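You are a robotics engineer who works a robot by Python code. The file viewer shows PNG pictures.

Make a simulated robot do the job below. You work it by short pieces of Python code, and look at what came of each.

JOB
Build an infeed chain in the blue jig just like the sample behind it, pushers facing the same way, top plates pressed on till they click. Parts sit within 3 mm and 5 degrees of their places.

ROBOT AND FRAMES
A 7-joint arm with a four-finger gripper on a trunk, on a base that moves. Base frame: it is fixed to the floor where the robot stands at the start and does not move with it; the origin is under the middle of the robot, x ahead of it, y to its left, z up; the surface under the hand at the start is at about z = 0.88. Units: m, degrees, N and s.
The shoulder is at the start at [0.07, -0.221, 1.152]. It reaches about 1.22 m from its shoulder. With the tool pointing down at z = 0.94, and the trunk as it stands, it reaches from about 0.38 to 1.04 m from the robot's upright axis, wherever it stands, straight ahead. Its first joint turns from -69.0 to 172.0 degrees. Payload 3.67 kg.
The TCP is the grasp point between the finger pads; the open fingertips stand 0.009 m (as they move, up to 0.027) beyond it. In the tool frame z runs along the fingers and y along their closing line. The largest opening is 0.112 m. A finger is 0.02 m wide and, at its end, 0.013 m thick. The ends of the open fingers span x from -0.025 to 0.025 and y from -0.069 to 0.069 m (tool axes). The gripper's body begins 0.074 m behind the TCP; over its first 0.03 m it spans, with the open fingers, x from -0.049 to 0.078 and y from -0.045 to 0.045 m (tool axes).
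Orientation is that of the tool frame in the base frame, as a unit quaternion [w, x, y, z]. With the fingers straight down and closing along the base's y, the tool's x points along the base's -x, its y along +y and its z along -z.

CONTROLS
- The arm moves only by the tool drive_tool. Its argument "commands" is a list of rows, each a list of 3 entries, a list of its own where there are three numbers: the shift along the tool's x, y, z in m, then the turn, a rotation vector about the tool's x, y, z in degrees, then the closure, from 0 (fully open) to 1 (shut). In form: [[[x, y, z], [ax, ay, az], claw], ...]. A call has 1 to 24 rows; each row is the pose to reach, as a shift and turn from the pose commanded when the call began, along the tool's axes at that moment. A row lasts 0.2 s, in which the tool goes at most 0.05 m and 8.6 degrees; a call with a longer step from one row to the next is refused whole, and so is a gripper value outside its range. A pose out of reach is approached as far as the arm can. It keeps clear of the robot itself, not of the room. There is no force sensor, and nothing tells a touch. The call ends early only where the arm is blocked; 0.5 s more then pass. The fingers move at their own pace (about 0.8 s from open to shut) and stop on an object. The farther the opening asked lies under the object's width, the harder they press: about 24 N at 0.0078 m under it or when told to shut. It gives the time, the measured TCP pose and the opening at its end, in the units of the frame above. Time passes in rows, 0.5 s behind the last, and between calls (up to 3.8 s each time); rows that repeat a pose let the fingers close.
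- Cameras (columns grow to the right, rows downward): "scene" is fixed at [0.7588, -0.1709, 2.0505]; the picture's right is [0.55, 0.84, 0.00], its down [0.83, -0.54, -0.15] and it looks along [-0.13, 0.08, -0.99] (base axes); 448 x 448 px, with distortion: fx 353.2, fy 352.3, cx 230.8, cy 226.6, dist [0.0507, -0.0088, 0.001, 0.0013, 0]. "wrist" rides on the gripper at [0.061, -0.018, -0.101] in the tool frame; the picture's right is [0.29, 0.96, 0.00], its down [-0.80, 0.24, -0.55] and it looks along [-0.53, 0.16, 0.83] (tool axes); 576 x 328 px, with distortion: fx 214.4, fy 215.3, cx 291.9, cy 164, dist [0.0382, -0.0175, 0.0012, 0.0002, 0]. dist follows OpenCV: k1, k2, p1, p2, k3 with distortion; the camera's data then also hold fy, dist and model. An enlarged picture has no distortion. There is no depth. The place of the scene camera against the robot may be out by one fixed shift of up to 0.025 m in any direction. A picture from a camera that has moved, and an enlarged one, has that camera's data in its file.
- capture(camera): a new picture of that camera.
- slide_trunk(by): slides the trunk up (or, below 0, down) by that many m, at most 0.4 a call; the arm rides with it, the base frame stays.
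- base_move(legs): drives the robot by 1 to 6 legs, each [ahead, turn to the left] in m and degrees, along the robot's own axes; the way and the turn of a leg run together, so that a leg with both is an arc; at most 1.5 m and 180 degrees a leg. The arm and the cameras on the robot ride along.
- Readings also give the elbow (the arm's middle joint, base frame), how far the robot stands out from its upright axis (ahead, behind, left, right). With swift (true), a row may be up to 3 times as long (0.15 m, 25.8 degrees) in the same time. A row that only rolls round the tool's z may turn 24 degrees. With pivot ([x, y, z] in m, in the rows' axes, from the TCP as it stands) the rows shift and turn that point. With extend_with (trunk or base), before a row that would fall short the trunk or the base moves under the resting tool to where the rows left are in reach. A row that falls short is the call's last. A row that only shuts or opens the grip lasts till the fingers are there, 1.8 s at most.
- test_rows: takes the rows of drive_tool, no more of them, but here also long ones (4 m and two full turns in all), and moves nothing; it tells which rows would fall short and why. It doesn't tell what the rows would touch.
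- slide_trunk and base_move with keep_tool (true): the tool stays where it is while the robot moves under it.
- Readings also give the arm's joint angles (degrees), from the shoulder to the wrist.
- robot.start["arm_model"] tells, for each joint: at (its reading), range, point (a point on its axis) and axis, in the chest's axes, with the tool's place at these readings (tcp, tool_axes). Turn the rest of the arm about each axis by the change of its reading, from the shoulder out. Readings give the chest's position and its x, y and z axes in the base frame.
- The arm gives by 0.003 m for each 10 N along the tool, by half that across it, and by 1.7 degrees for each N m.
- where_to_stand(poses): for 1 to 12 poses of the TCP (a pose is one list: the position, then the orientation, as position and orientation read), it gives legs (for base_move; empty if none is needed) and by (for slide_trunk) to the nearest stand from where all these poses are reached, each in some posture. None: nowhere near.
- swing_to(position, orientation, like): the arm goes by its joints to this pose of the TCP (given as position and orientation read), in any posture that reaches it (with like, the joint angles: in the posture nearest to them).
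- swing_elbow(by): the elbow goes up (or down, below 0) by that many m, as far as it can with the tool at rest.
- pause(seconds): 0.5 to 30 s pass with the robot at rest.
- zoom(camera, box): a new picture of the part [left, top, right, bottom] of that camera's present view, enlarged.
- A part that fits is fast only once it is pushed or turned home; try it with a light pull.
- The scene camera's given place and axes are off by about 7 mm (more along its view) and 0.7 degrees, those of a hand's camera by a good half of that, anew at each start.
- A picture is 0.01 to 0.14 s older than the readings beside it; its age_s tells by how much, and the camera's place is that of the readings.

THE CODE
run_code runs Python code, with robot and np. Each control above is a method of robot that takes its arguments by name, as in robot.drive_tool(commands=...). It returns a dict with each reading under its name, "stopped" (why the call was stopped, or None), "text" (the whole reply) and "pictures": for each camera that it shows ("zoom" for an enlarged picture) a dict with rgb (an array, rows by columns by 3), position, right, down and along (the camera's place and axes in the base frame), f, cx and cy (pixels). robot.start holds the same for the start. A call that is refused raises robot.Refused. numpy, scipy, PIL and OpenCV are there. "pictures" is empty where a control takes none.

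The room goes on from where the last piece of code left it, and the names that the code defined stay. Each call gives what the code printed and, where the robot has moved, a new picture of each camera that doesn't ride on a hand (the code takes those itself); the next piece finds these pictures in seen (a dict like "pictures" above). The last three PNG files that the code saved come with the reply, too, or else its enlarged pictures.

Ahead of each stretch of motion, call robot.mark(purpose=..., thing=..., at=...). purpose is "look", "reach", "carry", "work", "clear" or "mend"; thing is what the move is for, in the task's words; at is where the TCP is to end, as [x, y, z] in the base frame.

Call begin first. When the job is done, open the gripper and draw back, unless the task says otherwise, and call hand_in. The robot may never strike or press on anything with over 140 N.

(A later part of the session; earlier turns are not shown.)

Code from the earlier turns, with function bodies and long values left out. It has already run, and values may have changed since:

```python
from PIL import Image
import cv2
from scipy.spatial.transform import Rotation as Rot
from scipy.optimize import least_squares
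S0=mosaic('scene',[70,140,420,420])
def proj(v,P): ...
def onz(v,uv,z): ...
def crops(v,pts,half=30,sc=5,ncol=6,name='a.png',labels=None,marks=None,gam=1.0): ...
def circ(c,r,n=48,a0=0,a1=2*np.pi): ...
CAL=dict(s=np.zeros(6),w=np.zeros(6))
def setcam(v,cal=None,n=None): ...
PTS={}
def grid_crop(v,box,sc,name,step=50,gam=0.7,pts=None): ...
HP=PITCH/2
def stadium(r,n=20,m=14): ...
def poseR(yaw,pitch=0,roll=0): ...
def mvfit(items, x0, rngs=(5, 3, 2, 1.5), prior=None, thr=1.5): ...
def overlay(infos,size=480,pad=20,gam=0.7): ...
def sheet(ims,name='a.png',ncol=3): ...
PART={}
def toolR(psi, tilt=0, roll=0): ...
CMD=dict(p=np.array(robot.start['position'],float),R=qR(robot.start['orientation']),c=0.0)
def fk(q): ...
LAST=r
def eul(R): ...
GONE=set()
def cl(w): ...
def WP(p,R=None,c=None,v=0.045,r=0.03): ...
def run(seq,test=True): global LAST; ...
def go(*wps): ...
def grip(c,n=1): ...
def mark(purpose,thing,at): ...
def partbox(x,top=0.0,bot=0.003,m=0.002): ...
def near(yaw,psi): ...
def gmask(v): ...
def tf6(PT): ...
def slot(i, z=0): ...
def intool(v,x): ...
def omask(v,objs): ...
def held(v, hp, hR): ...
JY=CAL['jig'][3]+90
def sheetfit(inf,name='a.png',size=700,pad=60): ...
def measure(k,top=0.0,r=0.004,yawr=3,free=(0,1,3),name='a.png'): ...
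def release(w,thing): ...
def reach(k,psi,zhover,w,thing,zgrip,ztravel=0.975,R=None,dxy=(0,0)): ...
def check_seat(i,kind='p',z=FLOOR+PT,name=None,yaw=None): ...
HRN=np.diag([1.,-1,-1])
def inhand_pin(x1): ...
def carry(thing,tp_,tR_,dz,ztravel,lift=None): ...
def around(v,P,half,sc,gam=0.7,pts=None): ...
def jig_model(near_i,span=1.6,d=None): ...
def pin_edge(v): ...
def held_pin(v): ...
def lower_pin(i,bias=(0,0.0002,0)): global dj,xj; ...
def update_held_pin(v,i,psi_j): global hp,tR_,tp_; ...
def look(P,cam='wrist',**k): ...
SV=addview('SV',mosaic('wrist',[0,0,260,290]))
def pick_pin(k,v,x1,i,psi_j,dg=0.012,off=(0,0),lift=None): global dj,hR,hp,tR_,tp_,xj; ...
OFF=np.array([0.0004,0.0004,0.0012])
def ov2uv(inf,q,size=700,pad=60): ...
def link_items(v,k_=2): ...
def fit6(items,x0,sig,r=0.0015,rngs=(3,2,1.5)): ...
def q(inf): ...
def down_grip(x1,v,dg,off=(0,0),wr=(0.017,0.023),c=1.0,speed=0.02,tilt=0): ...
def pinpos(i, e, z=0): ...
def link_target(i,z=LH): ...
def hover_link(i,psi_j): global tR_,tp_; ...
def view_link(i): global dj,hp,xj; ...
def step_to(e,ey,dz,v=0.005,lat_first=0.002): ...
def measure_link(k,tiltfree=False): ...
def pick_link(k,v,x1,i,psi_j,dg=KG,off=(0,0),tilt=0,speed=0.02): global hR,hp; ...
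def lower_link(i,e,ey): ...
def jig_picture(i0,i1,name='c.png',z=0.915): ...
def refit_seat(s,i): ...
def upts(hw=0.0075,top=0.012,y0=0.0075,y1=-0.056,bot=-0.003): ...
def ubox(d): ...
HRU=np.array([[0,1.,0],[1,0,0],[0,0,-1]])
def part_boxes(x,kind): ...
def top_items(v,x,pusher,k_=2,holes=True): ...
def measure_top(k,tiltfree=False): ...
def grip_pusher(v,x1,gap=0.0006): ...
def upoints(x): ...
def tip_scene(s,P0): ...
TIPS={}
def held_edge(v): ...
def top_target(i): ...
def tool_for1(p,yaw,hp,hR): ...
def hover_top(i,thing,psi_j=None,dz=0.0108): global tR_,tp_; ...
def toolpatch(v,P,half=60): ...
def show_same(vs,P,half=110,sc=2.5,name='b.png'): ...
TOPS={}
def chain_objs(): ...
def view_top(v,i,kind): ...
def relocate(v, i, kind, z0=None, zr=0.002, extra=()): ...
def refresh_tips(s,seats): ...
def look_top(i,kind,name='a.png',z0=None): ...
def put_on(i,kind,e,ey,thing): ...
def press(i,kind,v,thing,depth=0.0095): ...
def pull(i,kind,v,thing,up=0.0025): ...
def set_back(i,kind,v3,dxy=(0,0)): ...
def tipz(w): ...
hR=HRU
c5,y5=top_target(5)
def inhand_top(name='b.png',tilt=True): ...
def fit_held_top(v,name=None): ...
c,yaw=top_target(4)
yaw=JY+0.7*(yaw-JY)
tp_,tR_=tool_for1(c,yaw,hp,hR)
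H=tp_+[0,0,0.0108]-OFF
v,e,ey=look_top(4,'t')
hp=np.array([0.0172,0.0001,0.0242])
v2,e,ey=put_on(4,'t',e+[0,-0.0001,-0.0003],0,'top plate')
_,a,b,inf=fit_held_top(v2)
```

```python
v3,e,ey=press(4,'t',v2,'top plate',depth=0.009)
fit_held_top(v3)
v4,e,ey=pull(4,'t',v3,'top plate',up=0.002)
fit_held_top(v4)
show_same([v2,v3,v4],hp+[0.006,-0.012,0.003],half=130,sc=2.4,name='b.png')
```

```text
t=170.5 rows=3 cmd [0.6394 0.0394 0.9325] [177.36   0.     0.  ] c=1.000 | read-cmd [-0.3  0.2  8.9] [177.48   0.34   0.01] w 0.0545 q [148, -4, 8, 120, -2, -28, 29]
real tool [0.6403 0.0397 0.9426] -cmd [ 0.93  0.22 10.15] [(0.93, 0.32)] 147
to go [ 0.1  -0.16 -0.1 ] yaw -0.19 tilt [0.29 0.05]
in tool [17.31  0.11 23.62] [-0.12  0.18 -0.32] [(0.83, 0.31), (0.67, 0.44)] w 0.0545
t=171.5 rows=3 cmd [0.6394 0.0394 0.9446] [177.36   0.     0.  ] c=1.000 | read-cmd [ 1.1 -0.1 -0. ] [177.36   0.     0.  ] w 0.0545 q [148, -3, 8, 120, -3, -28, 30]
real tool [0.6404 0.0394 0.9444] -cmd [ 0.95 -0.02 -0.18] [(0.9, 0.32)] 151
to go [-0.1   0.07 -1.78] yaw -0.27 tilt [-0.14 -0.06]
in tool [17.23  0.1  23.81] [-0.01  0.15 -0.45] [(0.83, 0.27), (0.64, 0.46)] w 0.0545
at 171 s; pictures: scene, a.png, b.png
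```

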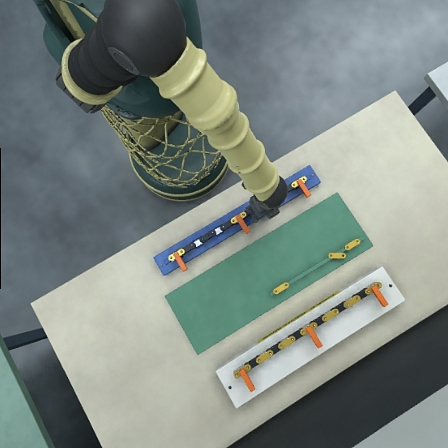

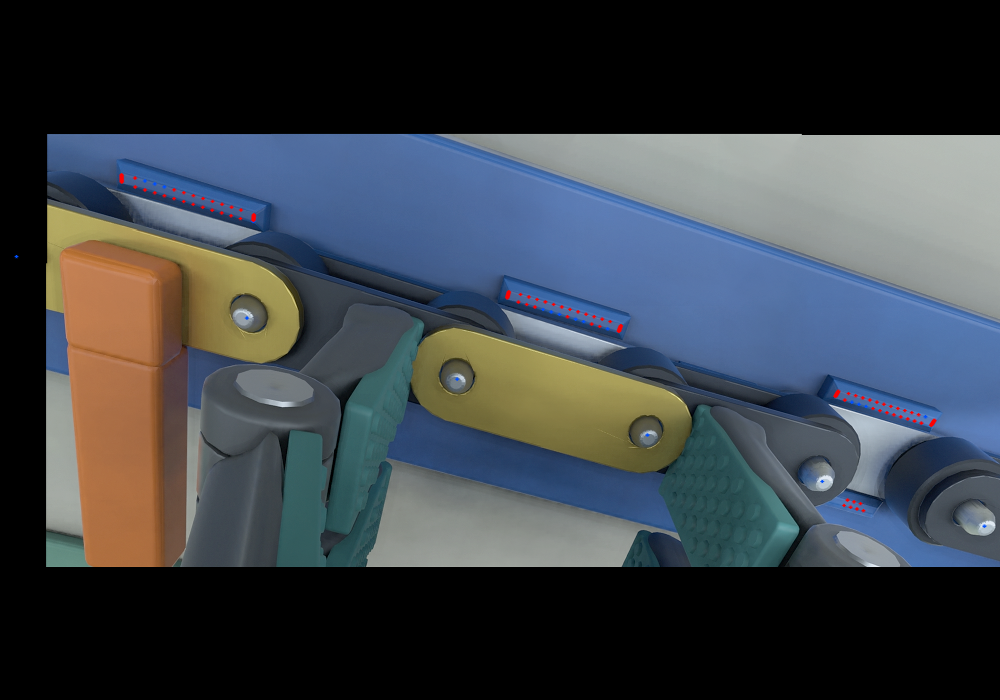

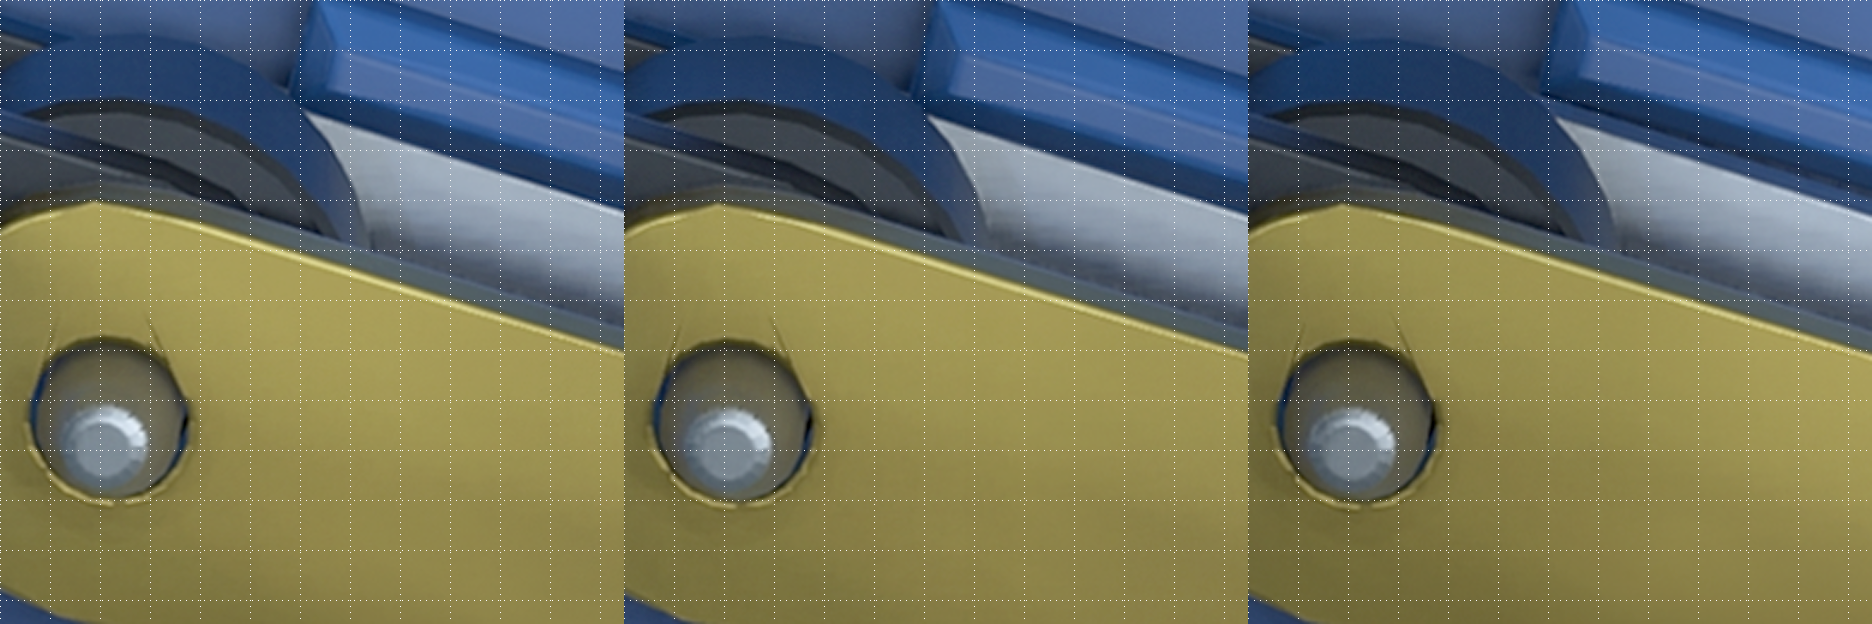

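```python
v5=set_back(4,'t',v3)
def protrusion(v,x,tips_uv):
    # height of the pin tips above the plate's top face, the pins taken as centred in their holes
    out=[]
    for e_,u in tips_uv:
        B=x[:3]+poseR(*x[3:6])@[e_*HP,0,0]; so=least_squares(lambda h:proj(v,B+[0,0,h[0]])[0]-u,[0.003]); out.append((round(so.x[0]*1e3,2),np.round(so.fun,1).tolist()))
    return out
def tip_wrist(v,P0,rr=0.0011):
    x,inf=mvfit([(v,lambda y:circ([y[0],y[1],P0[2]],y[2],24),dict(k=1.5,thr=0.5))],[P0[0],P0[1],rr],rngs=(2,1.5),prior=lambda y:[(y[2]-rr)/1e-4]); return proj(v,[x[0],x[1],P0[2]])[0]
c=(PTS['s9'] if 's9' in PTS else PTS['s8']+(PTS['s8']-PTS['s7'])*1.5)
xs,inf=fit6([(SV,tf6(stadium(0.009,24,24)),dict(colw=[1,0,-.5],sign=-1,k=2,mask=gmask(SV),thr=0.8)),(S0,tf6(stadium(0.009,24,24)),dict(colw=[1,0,-.5],sign=-1,mask=gmask(S0),thr=0.8))],[c[0],c[1],c[2]-0.0035,JY,0,0],[.003,.003,.003,1,1e-3,1e-3],r=0.002)
print(xs,q(inf),PTS['s8'],protrusion(SV,xs,[(-1,(317,1258)),(1,(188,1420))]))
xm=held(v3,np.array([0.0173,0.0001,0.0237]),hR)
crops(v3,proj(v3,[xm[:3]+poseR(*xm[3:6])@[e_*HP,0,0.0035] for e_ in (-1,1)]),45,5,2,'b.png')
crops(SV,proj(SV,[xs[:3]+poseR(*xs[3:6])@[e_*HP,0,0.0035] for e_ in (-1,1)]),45,5,2,'c.png')
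```

```text
t=172.2 rows=2 cmd [0.6394 0.0394 0.9404] [177.36   0.     0.  ] c=1.000 | read-cmd [-0.3 -0.1  1.6] [177.36   0.23   0.12] w 0.0545 q [148, -3, 8, 120, -3, -28, 30]
real tool [0.6403 0.0395 0.9427] -cmd [0.83 0.08 2.25] [(0.93, 0.35)] 147
to go [ 0.16 -0.06 -0.12] yaw -0.23 tilt [ 0.2  -0.09]
height against pressed pose 0.05363562578319936
[ 1.0177  0.0252  0.9559 87.3133  0.     -0.    ] [(0.59, 0.4), (0.47, 0.46)] [ 1.0153 -0.0317  0.9587] [(np.float64(3.05), [3.1, 4.1]), (np.float64(3.09), [0.3, 0.3])]
at 172 s; pictures: scene, a.png, b.png, c.png
```

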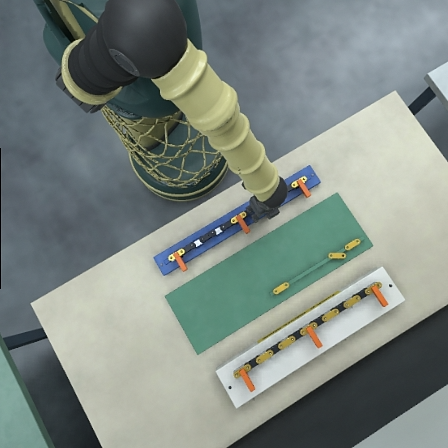

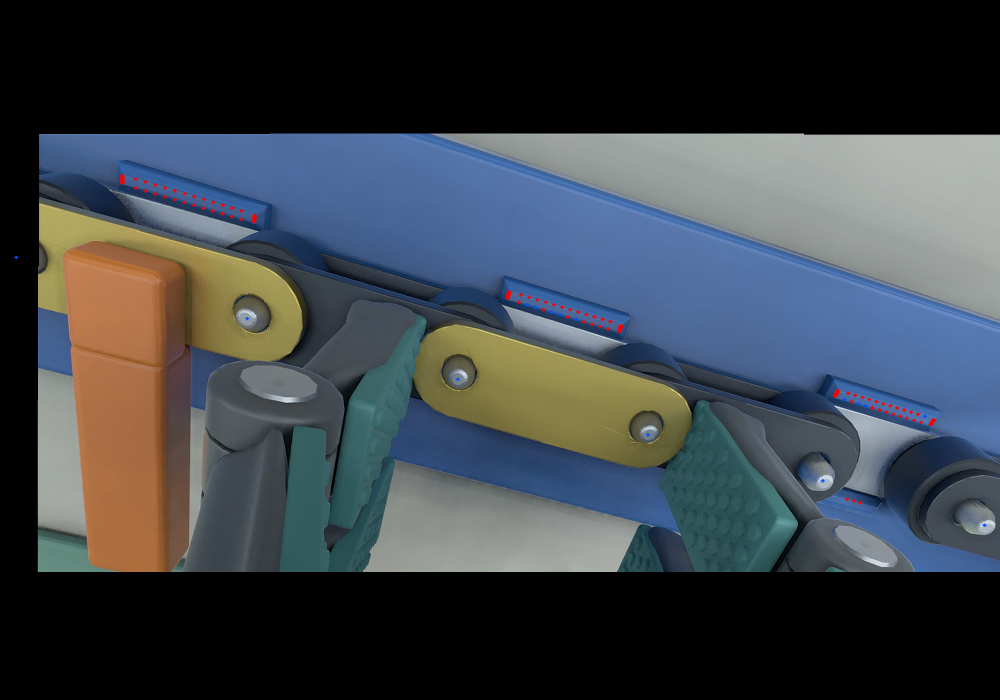

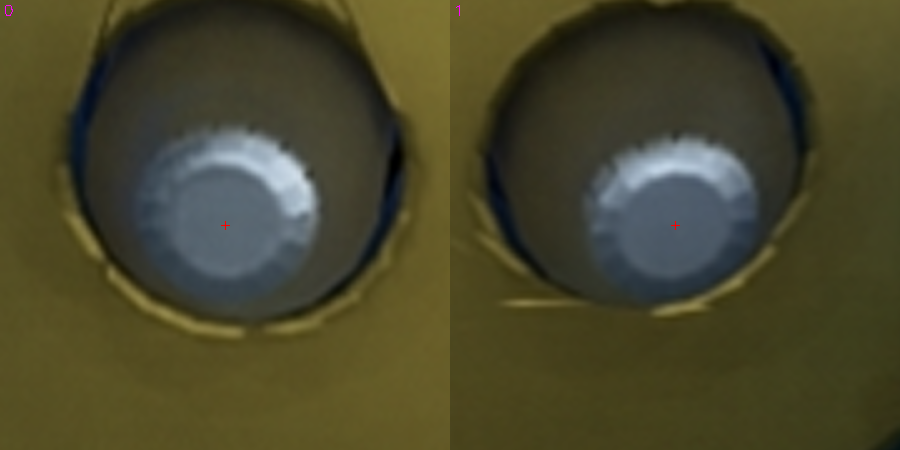

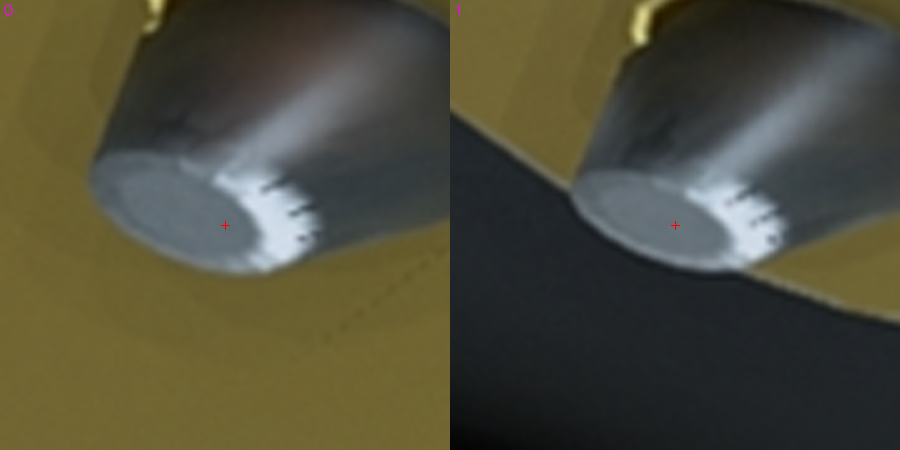

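```python
TOPS[4]='t'
release(0.062,'top plate')
x=PART['t4'];psi=near(x[3],250)
reach('t4',psi,x[2]+0.012+0.0286,0.032,'top plate',x[2]+0.0249,ztravel=0.972)
v,x1,inf=measure_top('t4')
s=jig_picture(0,6); refresh_tips(s,(1,2,5))
```

```text
t=172.8 rows=1 cmd [0.6394 0.0394 0.9404] [177.36   0.     0.  ] c=0.446 | read-cmd [0.6 0.1 0.9] [177.36   0.23   0.12] w 0.0619 q [148, -3, 8, 120, -3, -28, 30]
t=176.3 rows=15 cmd [0.8894 0.2236 0.936 ] [267.73   0.     0.  ] c=0.714 | read-cmd [1.1 1.  1.1] [267.73   0.     0.  ] w 0.0325 q [120, 3, 29, 68, -31, -59, -42]
t4 at [ 0.8887  0.2256  0.8959 87.9753 -0.     -0.    ] d [-1.15  1.61 -0.66] [ 0.25 -0.   -0.  ] [(0.95, 0.3), (0.82, 0.5)] read [0.7 0.9 0.7] [267.66  -0.01  -0.02] w 0.0325
(1, -1) [ 0.02 -0.34] (1, 1) [ 0.01 -0.33] (2, -1) [ 0.03 -0.02] (2, 1) [ 0.02 -0.01] code71:9: RuntimeWarning: invalid value encountered in divide
  c=np.array([(w*xx).sum(),(w*yy).sum()])/w.sum()
Traceback (most recent call last):
  File "code95", line 7, in <module>
    s=jig_picture(0,6); refresh_tips(s,(1,2,5))
                        ~~~~~~~~~~~~^^^^^^^^^^^
  File "code79", line 5, in refresh_tips
    r=tip_scene(s,TIPS[i,e_])
  File "code71", line 8, in tip_scene
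    m=((xx-c[0])**2+(yy-c[1])**2)<4.3**2; w=np.clip((pa-np.percentile(pa[m],15))/(pa[m].max()*0.8-np.percentile(pa[m],15)),0,1)*m; w=np.clip(w-0.3,0,1)
                                                        ~~~~~~~~~~~~~^^^^^^^^^^
IndexError: index -1 is out of bounds for axis 0 with size 0
at 176 s; pictures: scene, a.png, c.png
```

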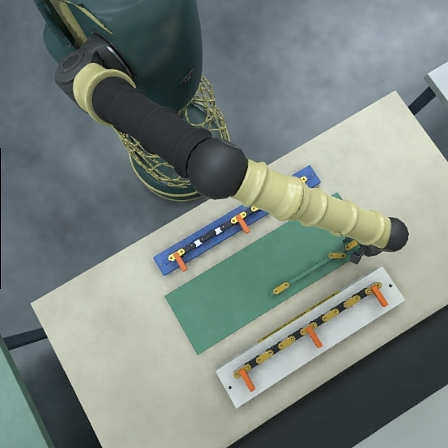

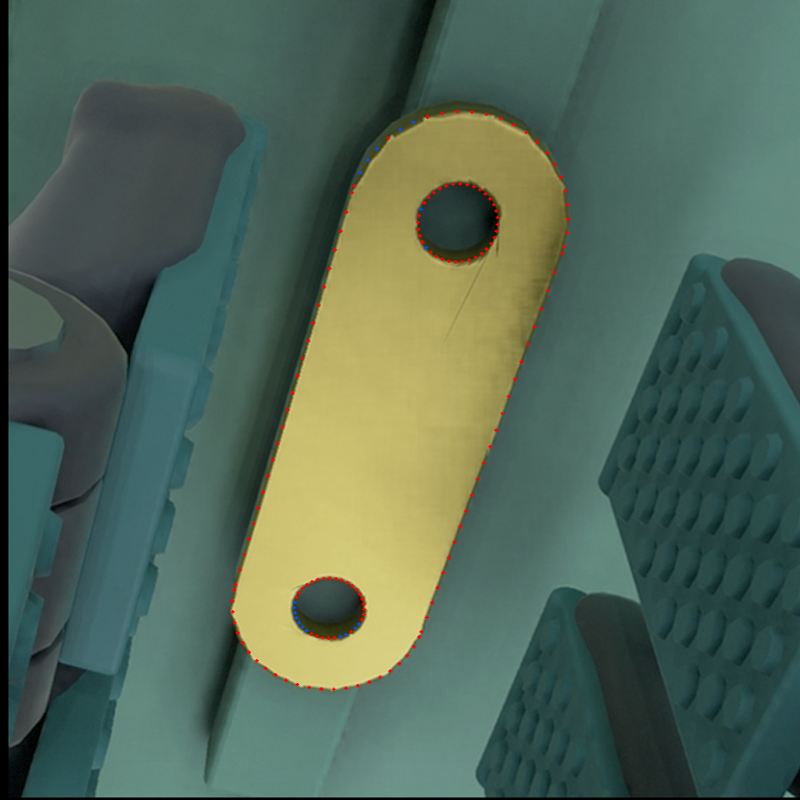

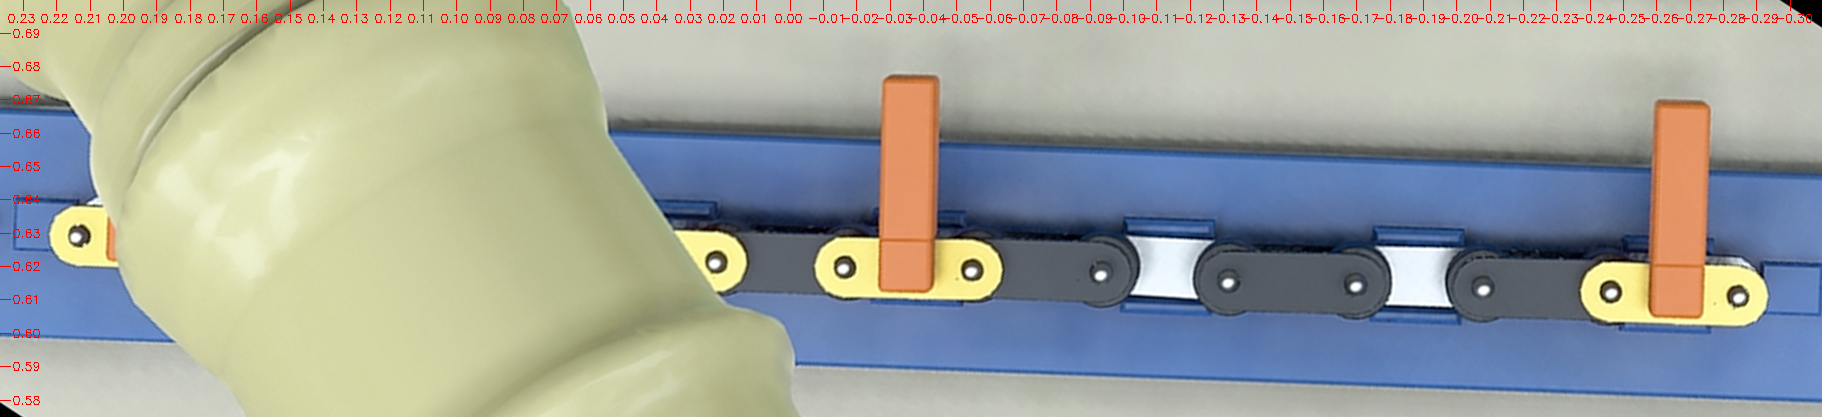

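```python
def down_top(k,v,x1,zt=0.0249,off=(0,0)):
    psi=eul(CMD['R'])[0]; psi+=near(x1[3],psi)-eul(v['TR'])[0]; R=toolR(psi); PART[k]=x1
    go(WP(x1[:3]+R@[off[0],off[1],-zt]-OFF,R,v=0.008))
    vb,xb,inf=measure_top(k); a=intool(vb,xb)[0]; print('in tool',np.round(a*1e3,2)); return vb,xb,a
x1[2]=(x1[2]+PART['t4'][2])/2
vb,xb,a=down_top('t4',v,x1)
```

```text
t=177.2 rows=3 cmd [0.8883 0.2252 0.9199] [268.05   0.     0.  ] c=0.714 | read-cmd [-0.6 -0.2 -0.7] [268.22  -0.08  -0.08] w 0.0325 q [118, 2, 28, 68, -31, -58, -42]
t4 at [ 0.8891  0.2252  0.8967 87.8938 -0.     -0.    ] d [ 0.39 -0.39  0.51] [-0.08 -0.   -0.  ] [(0.96, 0.31), (0.69, 0.5)] read [1.6 0.3 1.1] [268.14   0.16  -0.12] w 0.0325
in tool [ 0.31 -0.46 24.39]
at 177 s; pictures: scene, a.png
```

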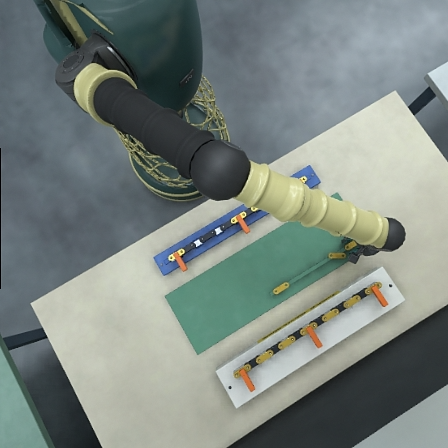

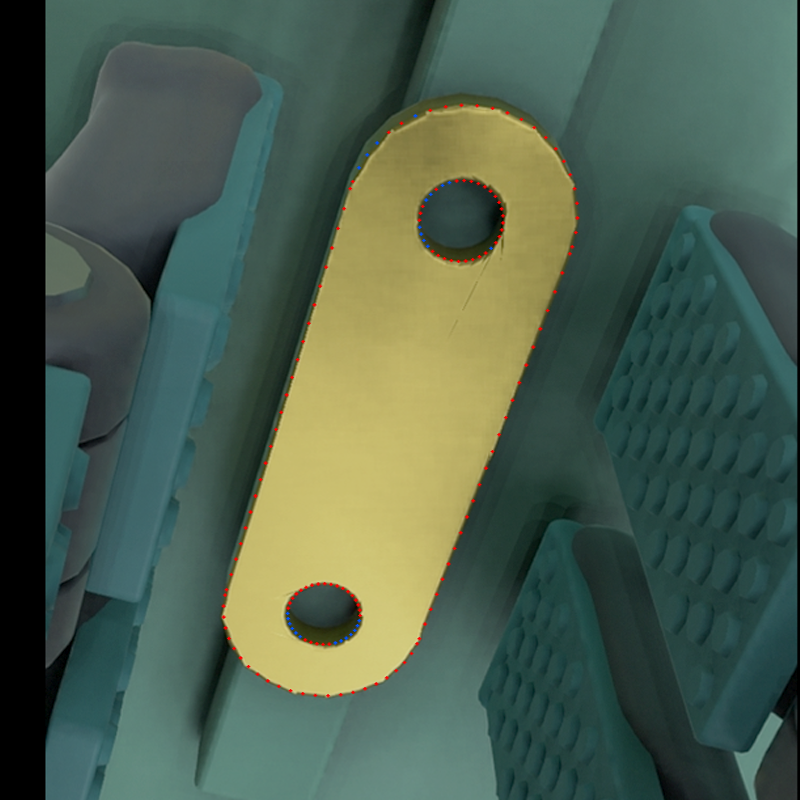

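```python
def grip_top(k,dz=0.0,dxy=(0,0)):
    global hp,hR
    if abs(dz)>0.0003 or np.abs(dxy).max()>0.0003:
        p=CMD['p']+[dxy[0],dxy[1],dz]; run([(p,CMD['R'],cl(0.024)),(p,CMD['R'],1.0)])
    else: grip(1.0)
    assert 0.015<LAST['grip_width']<0.0195
    hp=np.array([a[0],0,a[2]+dz]);hR=HRN
    vg,a_,b_,inf=inhand_top(); hp=a_; GONE.add(k); return vg
vg=grip_top('t4',0.0007)
hover_top(5,'top plate',268)
v,e,ey=look_top(5,'t')
_,a,b,inf=fit_held_top(v,'b.png')
```

```text
t=178.1 rows=2 cmd [0.8883 0.2252 0.9206] [268.05   0.     0.  ] c=1.000 | read-cmd [0.9 0.4 0.6] [268.22   0.08  -0.08] w 0.018 q [118, 2, 28, 68, -31, -58, -42]
in tool [ 0.47  0.09 25.01] [ 0.48 -0.3   0.94] [(0.35, 0.4), (0.81, 0.42)] w 0.018
t=180.6 rows=10 cmd [0.6254 0.1163 0.953 ] [268.04   0.     0.  ] c=1.000 | read-cmd [-0.3  0.1  0.5] [268.22   0.    -0.16] w 0.018 q [143, 7, 25, 117, -35, -36, -26]
real tool [0.6354 0.3484 0.9527] -cmd [ 10.08 232.13  -0.36] [(0.0, 9)] 20
to go [  -9.63 -231.71   -9.24] yaw -0.07 tilt [ 0.06 -0.13]
in tool [ 0.5  0.1 24.9] [ 0.57 -0.3   3.86] [(0.31, 0.35), (0.49, 0.41)] w 0.018
at 181 s; pictures: scene, a.png, b.png
```

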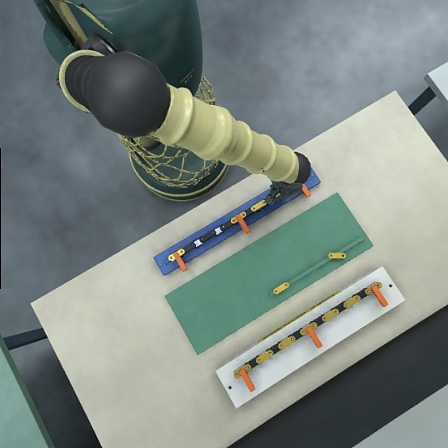

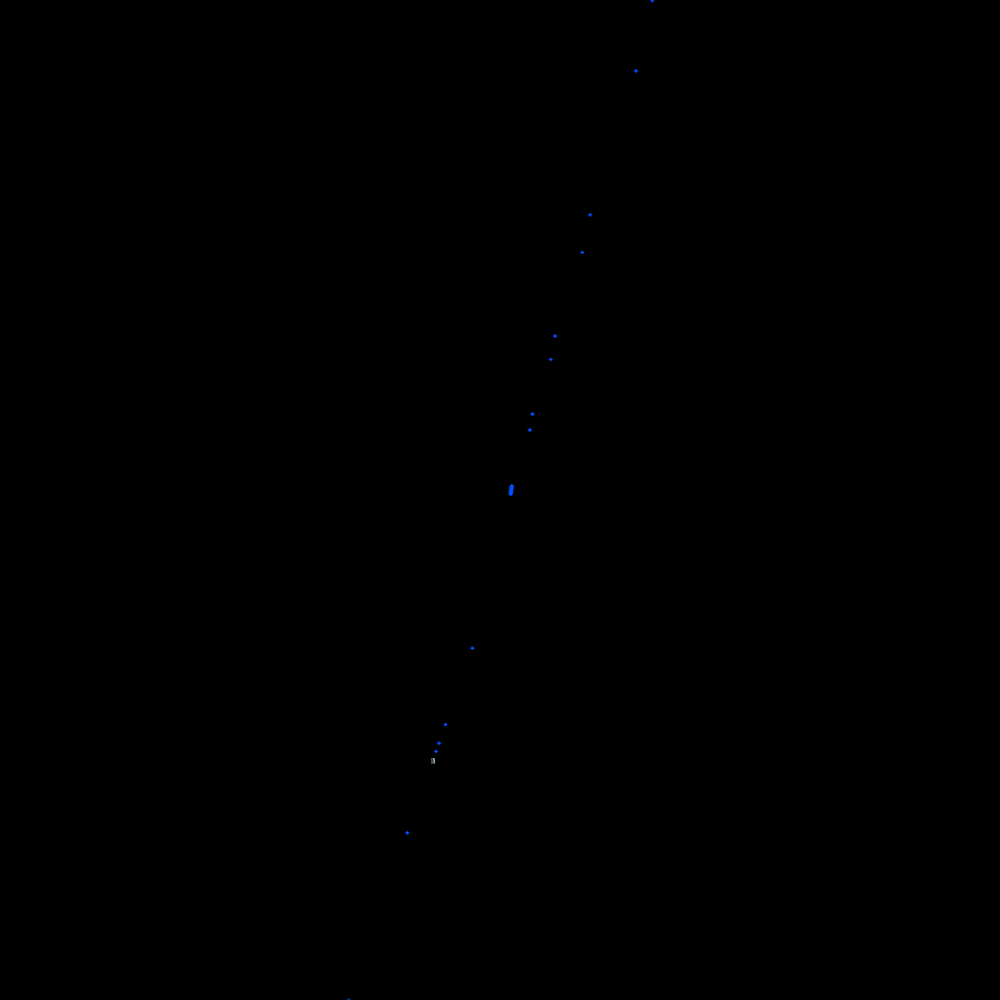

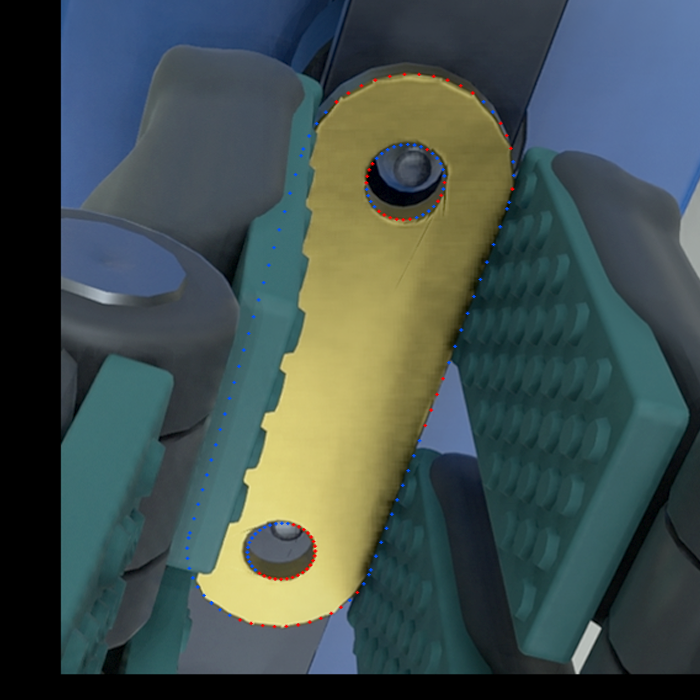

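```python
TP={}
TP[4]=held(v5,np.array([0.0173,0.0001,0.0237]),HRU);print(TP[4],TIPS[4,-1],TIPS[4,1]); ZH=TP[4][2]; TP[4][4:]=0
uvh=ov2uv(inf,np.array([(411,163),(286,528)]),700,60)
def relocate_by_plate(v,n,kind='t'):
    v['n']=np.r_[v['cmd']+OFF-v['tp'],0,0,0]; v['n'][2]=0; setcam(v)
    objs=[(held(v,hp,hR),'t')]+([(TP[n],'o')] if kind=='u' else []); m=omask(v,objs)
    it=[(v,tf6(stadium(0.009,30,30)),dict(colw=[1,0,-.5],sign=-1,k=2,mask=m,thr=0.8))]
    x,inf=fit6(it,TP[n],[.005,.005,.002,0.3,1e-3,1e-3],r=0.003); v['n'][:3]-=(x-TP[n])[:3]; setcam(v)
    print('real tool',v['TP'],'-cmd',np.round((v['TP']-v['cmd'])*1e3,2),'read',np.round((v['tp']-v['cmd'])*1e3,1),q(inf),'yaw',round(x[3]-TP[n][3],2)); return inf
inn=relocate_by_plate(v,4)
xh=held(v,hp,hR); tips=onz(v,uvh,ZH+0.0034); print(tips,TIPS[5,-1],TIPS[5,1])
print('to go by tips',(tips.mean(0)-xh[:3])*1e3,'by scene',(top_target(5)[0]-xh[:3])*1e3,top_target(5)[1],xh[3])
Image.fromarray(overlay(inn+inf,900,pad=30)).save('a.png')
```

```text
[ 0.6229  0.0405  0.919  87.3428 -0.0918  0.1982] [0.6222 0.0214 0.922 ] [0.6241 0.0594 0.922 ]
real tool [0.6271 0.1164 0.9544] -cmd [1.78 0.18 1.31] read [1.9 0.6 0.6] [(0.5, 0.23)] yaw 0.03
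[[0.6254 0.0975 0.9224]
 [0.6266 0.1365 0.9224]] [0.625  0.0972 0.922 ] [0.6263 0.1352 0.922 ]
to go by tips [-0.9759  1.0665 -6.8922] by scene [ -1.3238   0.2405 -10.9155] 88.09126080175132 -91.84006663167881
at 181 s; pictures: a.png
```

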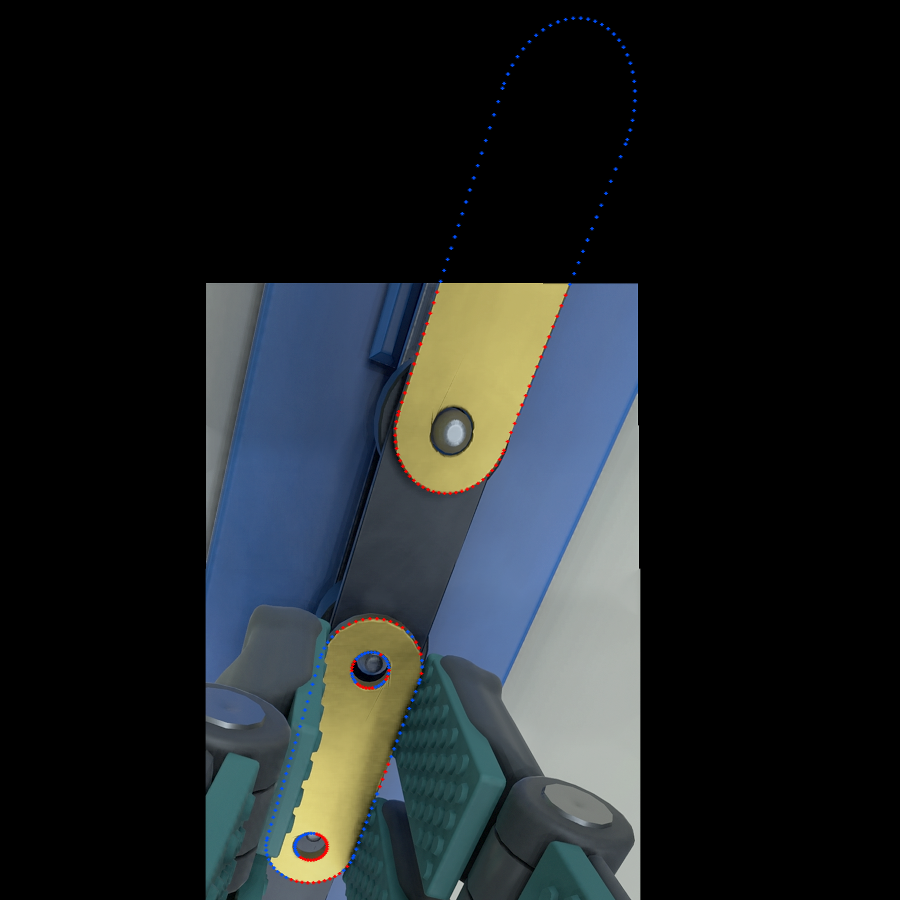

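```python
def look_w(i,n,kind='t',name='a.png'):
    s=np.sign(CMD['R'][1,0]); P=np.array([slot(i)+[a,b,z] for a in (-.014,.014) for b in (s*.075,-s*0.03) for z in (0.02,0.03)])
    v=look(P);v['w']=LAST['grip_width']; inn=relocate_by_plate(v,n,kind)
    xh=held(v,hp,hR); c,yaw=top_target(i); c[2]=ZH; e=c-xh[:3]; print('to go',np.round(e*1e3,2),'yaw',round((yaw-xh[3]+90)%180-90,2),'tilt',np.round(eul(v['TR'])[1:],2))
    Image.fromarray(grid_crop(v,[0,0,v['rgb'].shape[1],v['rgb'].shape[0]],0.9,None,step=0,pts=np.r_[inn[0]['uv'][::2],proj(v,[TIPS[i,-1]+[0,0,.0004],TIPS[i,1]+[0,0,.0004]])])).save(name)
    return v,e
e=np.array([-0.00105,0.0005,ZH-xh[2]-0.0003]); mark('carry','top plate',v['TP']+e); step_to(e,0,-e[2],v=0.004)
v2,e=look_w(5,4)
_,a,b,inf=fit_held_top(v2)
```

```text
t=181.5 rows=3 cmd [0.6243 0.1168 0.9424] [268.04   0.     0.  ] c=1.000 | read-cmd [ 1.4 -0.4  0.8] [268.22   0.08  -0.08] w 0.018 q [142, 6, 24, 117, -35, -35, -26]
real tool [0.6261 0.117  0.9451] -cmd [1.8  0.28 2.62] read [2.7 0.3 1.7] [(0.48, 0.26)] yaw -0.04
to go [-0.3  -0.34 -1.01] yaw -0.08 tilt [ 0.11 -0.11]
in tool [ 0.37  0.04 25.29] [ 0.73 -0.58  0.51] [(0.32, 0.29), (0.46, 0.41)] w 0.018
at 181 s; pictures: scene, a.png
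```

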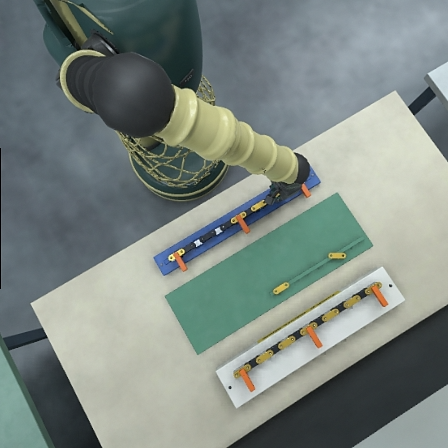

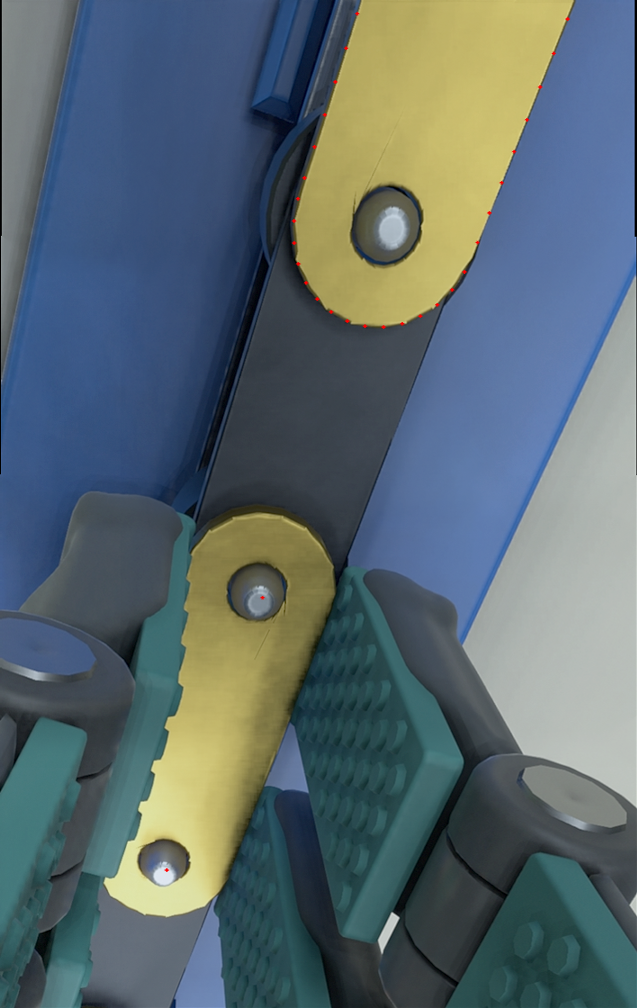

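```python
def press_pull_w(i,n,kind,v2,depth=0.0075,up=0.0022):
    z=v2['TP'][2]-0.0005
    mark('work','press top plate home',[*v2['TP'][:2],z]); go(WP([CMD['p'][0],CMD['p'][1],z-0.001-depth],v=0.004)); v3,e=look_w(i,n,kind); fit_held_top(v3)
    z=min(z,v3['TP'][2]); mark('work','light pull on top plate',[*v2['TP'][:2],z+up]); go(WP([CMD['p'][0],CMD['p'][1],z+up],v=0.006)); v4,e=look_w(i,n,kind); fit_held_top(v4)
    ims=[]
    for P_,h in ((hp+[0.019,0,0],55),(hp+[-0.019,0,0],55),(hp+[0.066,-0.012,0.022],55)):
        for v_ in (v2,v3,v4):
            im=(255*(cv2.resize(toolpatch(v_,P_,h),None,fx=3.5,fy=3.5,interpolation=cv2.INTER_CUBIC)/255.)**0.7).astype(np.uint8)
            for t in range(0,im.shape[0],48): im[t,::6]=(255,255,255); im[::6,t]=(255,255,255)
            ims.append(im)
    sheet(ims,'b.png',3); return v3,v4,z
v3,v4,zc=press_pull_w(5,4,'t',v2)
```

```text
t=182.0 rows=2 cmd [0.6243 0.1168 0.9361] [268.04   0.     0.  ] c=1.000 | read-cmd [ 1.2 -0.4  7. ] [268.22   0.08   0.24] w 0.018 q [142, 6, 24, 117, -35, -35, -26]
real tool [0.6258 0.1171 0.9449] -cmd [1.5  0.3  8.79] read [1.8 0.4 8.3] [(0.47, 0.25)] yaw 0.03
to go [-0.06 -0.37 -0.8 ] yaw -0.13 tilt [0.07 0.02]
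in tool [ 0.35  0.04 25.32] [ 0.76 -0.5   0.5 ] [(0.34, 0.31), (0.44, 0.4)] w 0.018
t=182.9 rows=2 cmd [0.6243 0.1168 0.9468] [268.04   0.     0.  ] c=1.000 | read-cmd [ 0.6  0.8 -2. ] [268.38   0.08  -0.08] w 0.018 q [143, 6, 24, 117, -35, -35, -26]
real tool [0.6257 0.1174 0.9461] -cmd [ 1.39  0.67 -0.72] read [ 0.6  0.7 -1.4] [(0.47, 0.27)] yaw 0.06
to go [ 0.1  -0.71 -1.99] yaw 0.01 tilt [ 0.15 -0.1 ]
in tool [ 0.4   0.03 25.21] [ 0.75 -0.65  0.66] [(0.32, 0.33), (0.43, 0.4)] w 0.018
at 183 s; pictures: scene, a.png, b.png
```

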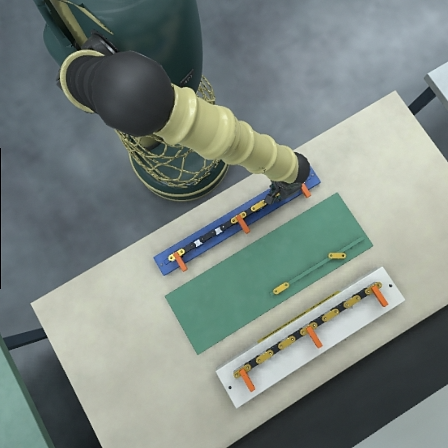

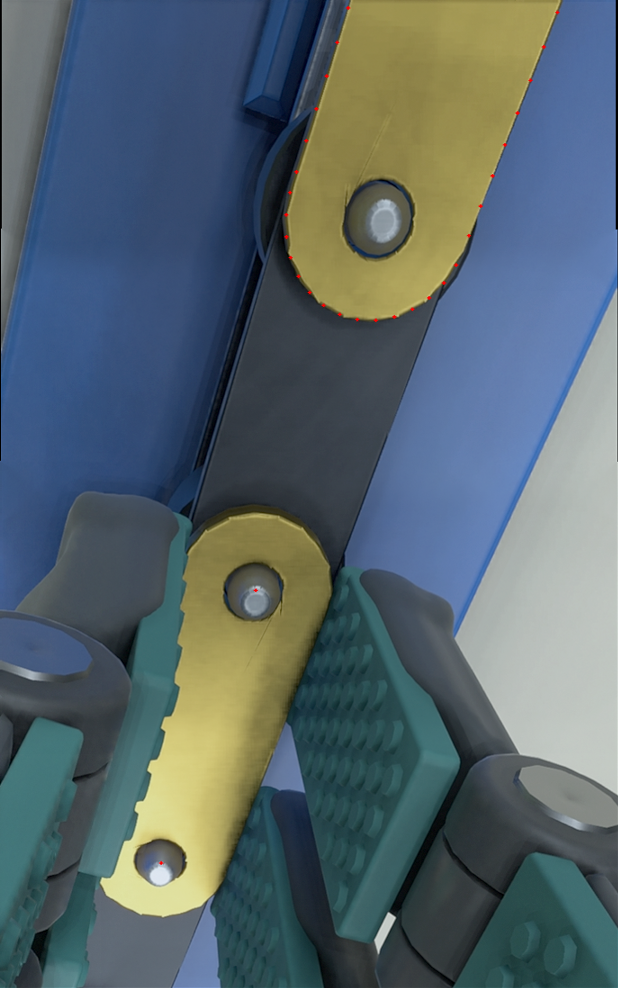

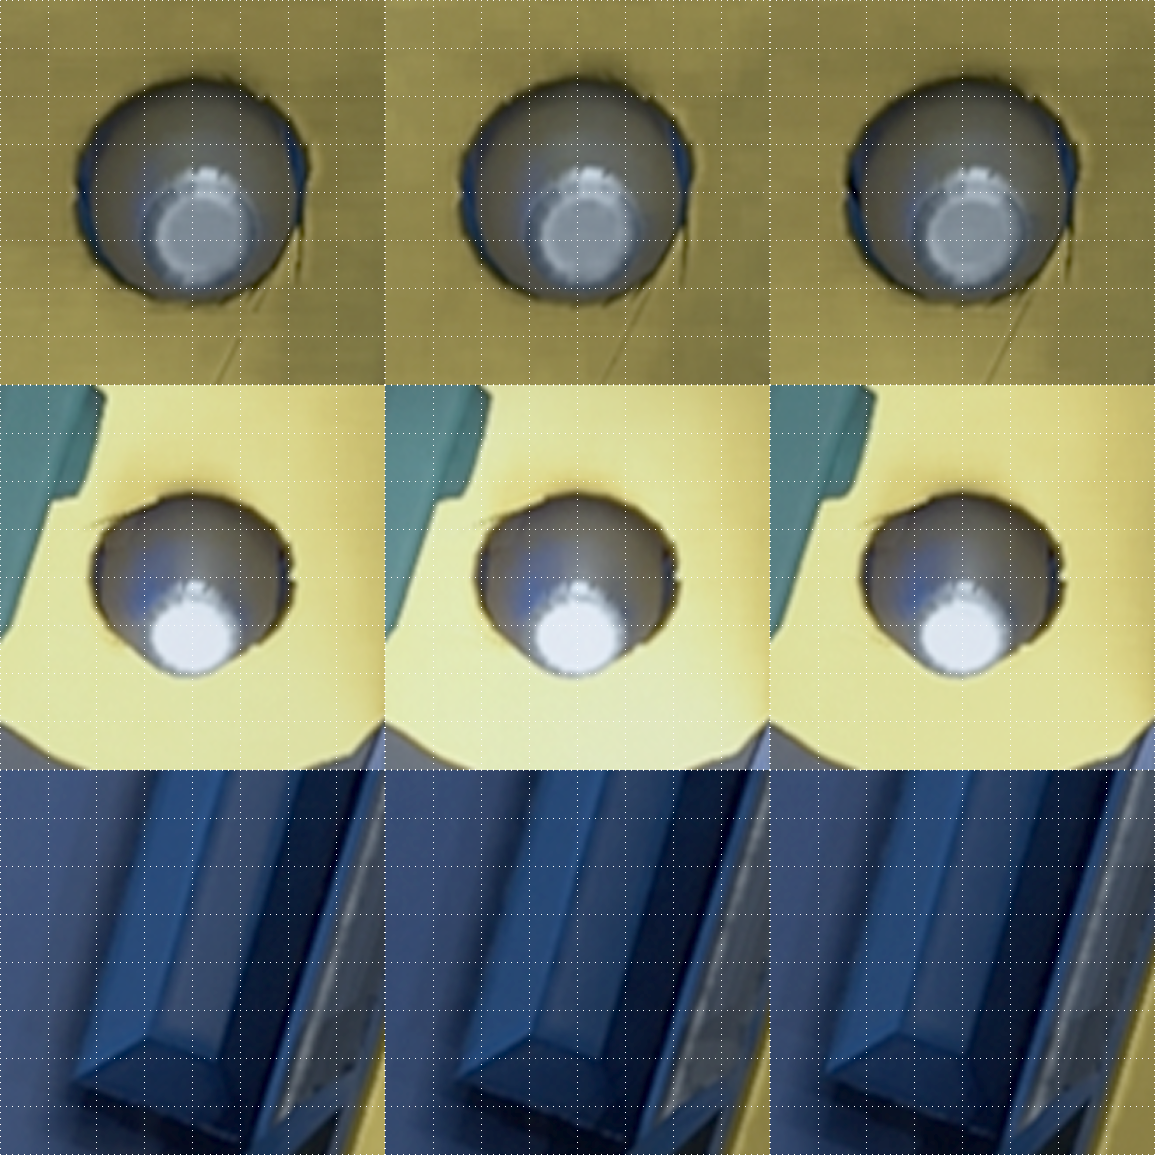

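```python
def jig_edges_z(v,i):
    t=np.linspace(-0.09,0.05,90)*(1 if v['TR'][1,0]<0 else -1);o=np.ones(90)
    PTm=(np.concatenate([np.stack([0.035*o,t,-0.0037*o],1),np.stack([-0.035*o,t,-0.0037*o],1)]),np.concatenate([np.stack([0*o,o,0*o],1),np.stack([0*o,-o,0*o],1)]))
    x0=np.r_[slot(i),CAL['jig'][3],0,0]; m=gmask(v)
    x,inf=fit6([(v,tf6(PTm),dict(colw=[1,0,-1],sign=1,k=2,mask=m,thr=2))],x0,[.005,1e-6,.005,1,1e-3,1e-3],r=0.002)
    g=inf[0]['good']; return v['TP'][2]-(x-x0)[2],g[:90].sum(),g[90:].sum(),inf[0]['rms']
for v_ in (v,v2,v3,v4): print(jig_edges_z(v_,5))
```

```text
(np.float64(0.9549000668323616), np.int64(30), np.int64(36), 0.11)
(np.float64(0.9456743062921638), np.int64(25), np.int64(28), 0.11)
(np.float64(0.9455213681601138), np.int64(27), np.int64(32), 0.11)
(np.float64(0.9472010162049675), np.int64(23), np.int64(27), 0.07)
at 183 s; pictures: none, as the robot has not moved
```

```python
def set_back_w(i,n,kind,v3,zc):
    mark('work','set chain back in its seat',v3['TP']); go(WP([CMD['p'][0],CMD['p'][1],zc-0.002],v=0.004)); v5,e=look_w(i,n,kind)
    d=jig_edges_z(v5,i)[0]-jig_edges_z(v3,i)[0]; print('height against pressed pose',d*1e3); return v5,d
v5,d=set_back_w(5,4,'t',v3,zc); assert d<0.0008
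TOPS[5]='t'
def scene_top(s,i,pusher):
    c,yaw=top_target(i); x0=np.r_[c[:2],ZH,yaw,0,0]
    return fit6(top_items(s,x0,pusher,k_=1,holes=False),x0,[.003,.003,1e-6,2,1e-3,1e-3],r=0.0015)
TP[0],inf=scene_top(s,0,True);print(TP[0],q(inf),top_target(0))
release(0.028,'top plate')
x=PART['t3'];psi=near(x[3],250)
reach('t3',psi,x[2]+0.012+0.0286,0.030,'top plate',x[2]+0.0256,ztravel=0.972)
v,x1,inf=measure_top('t3',True)
```

```text
t=183.4 rows=2 cmd [0.6243 0.1168 0.9426] [268.04   0.     0.  ] c=1.000 | read-cmd [1.4 0.9 1.1] [268.38   0.08  -0.24] w 0.018 q [142, 6, 24, 117, -35, -35, -26]
real tool [0.6258 0.1171 0.945 ] -cmd [1.49 0.32 2.41] read [1.7 0.1 2. ] [(0.47, 0.31)] yaw -0.02
to go [ 0.06 -0.4  -0.92] yaw -0.08 tilt [ 0.06 -0.22]
height against pressed pose 0.16320692172400175
[ 0.6125 -0.2648  0.919  88.0842 -0.     -0.    ] [(0.88, 0.22)] (array([ 0.6116, -0.2645,  0.9184]), np.float64(87.95789901609217))
t=184.0 rows=1 cmd [0.6243 0.1168 0.9426] [268.04   0.     0.  ] c=0.750 | read-cmd [0.3 0.5 0.3] [268.38   0.08  -0.08] w 0.0276 q [142, 6, 24, 117, -35, -35, -26]
t=186.6 rows=10 cmd [0.8921 0.1615 0.936 ] [237.12   0.     0.  ] c=0.732 | read-cmd [ 0.3 -0.2  1.8] [236.87   0.26  -0.01] w 0.0296 q [124, 3, 20, 74, -23, -54, -18]
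t3 at [ 0.8913  0.1626  0.8963 57.3911  0.5675  0.5386] d [-1.21  0.76 -0.22] [0.27 0.57 0.54] [(0.94, 0.28), (0.75, 0.33)] read [1.2 0.5 1.3] [236.97   0.14  -0.09] w 0.0296
at 187 s; pictures: scene, a.png
```

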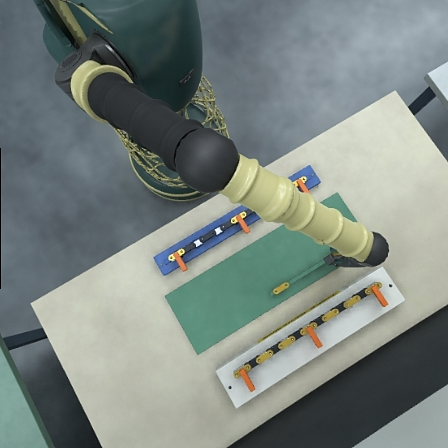

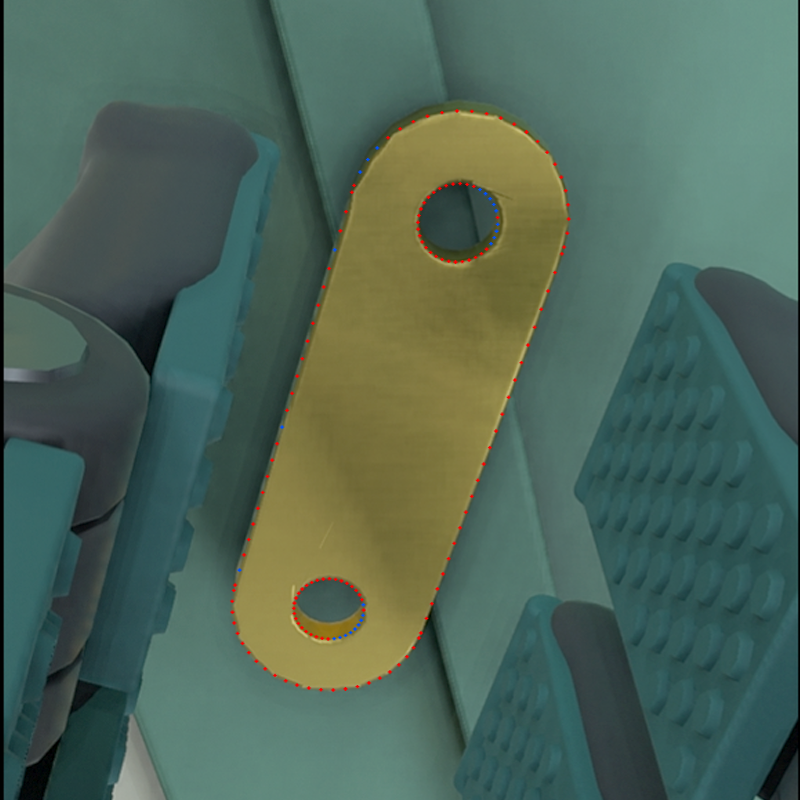

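```python
x1[4:]=0
vb,xb,a=down_top('t3',v,x1,zt=0.0254,off=(0,0.0006))
```

```text
t=187.6 rows=3 cmd [0.8904 0.1626 0.9205] [237.54   0.     0.  ] c=0.732 | read-cmd [0.2 0.7 1.3] [237.39   0.1   -0.06] w 0.0296 q [123, 3, 20, 74, -23, -53, -18]
t3 at [ 0.8911  0.1621  0.8958 57.2578  0.      0.    ] d [-0.17 -0.49 -0.5 ] [-0.13  0.    0.  ] [(0.9, 0.33), (0.81, 0.36)] read [ 0.9 -0.2  1.4] [237.47   0.12   0.  ] w 0.0296
in tool [ 0.45 -0.72 25.9 ]
at 188 s; pictures: scene, a.png
```

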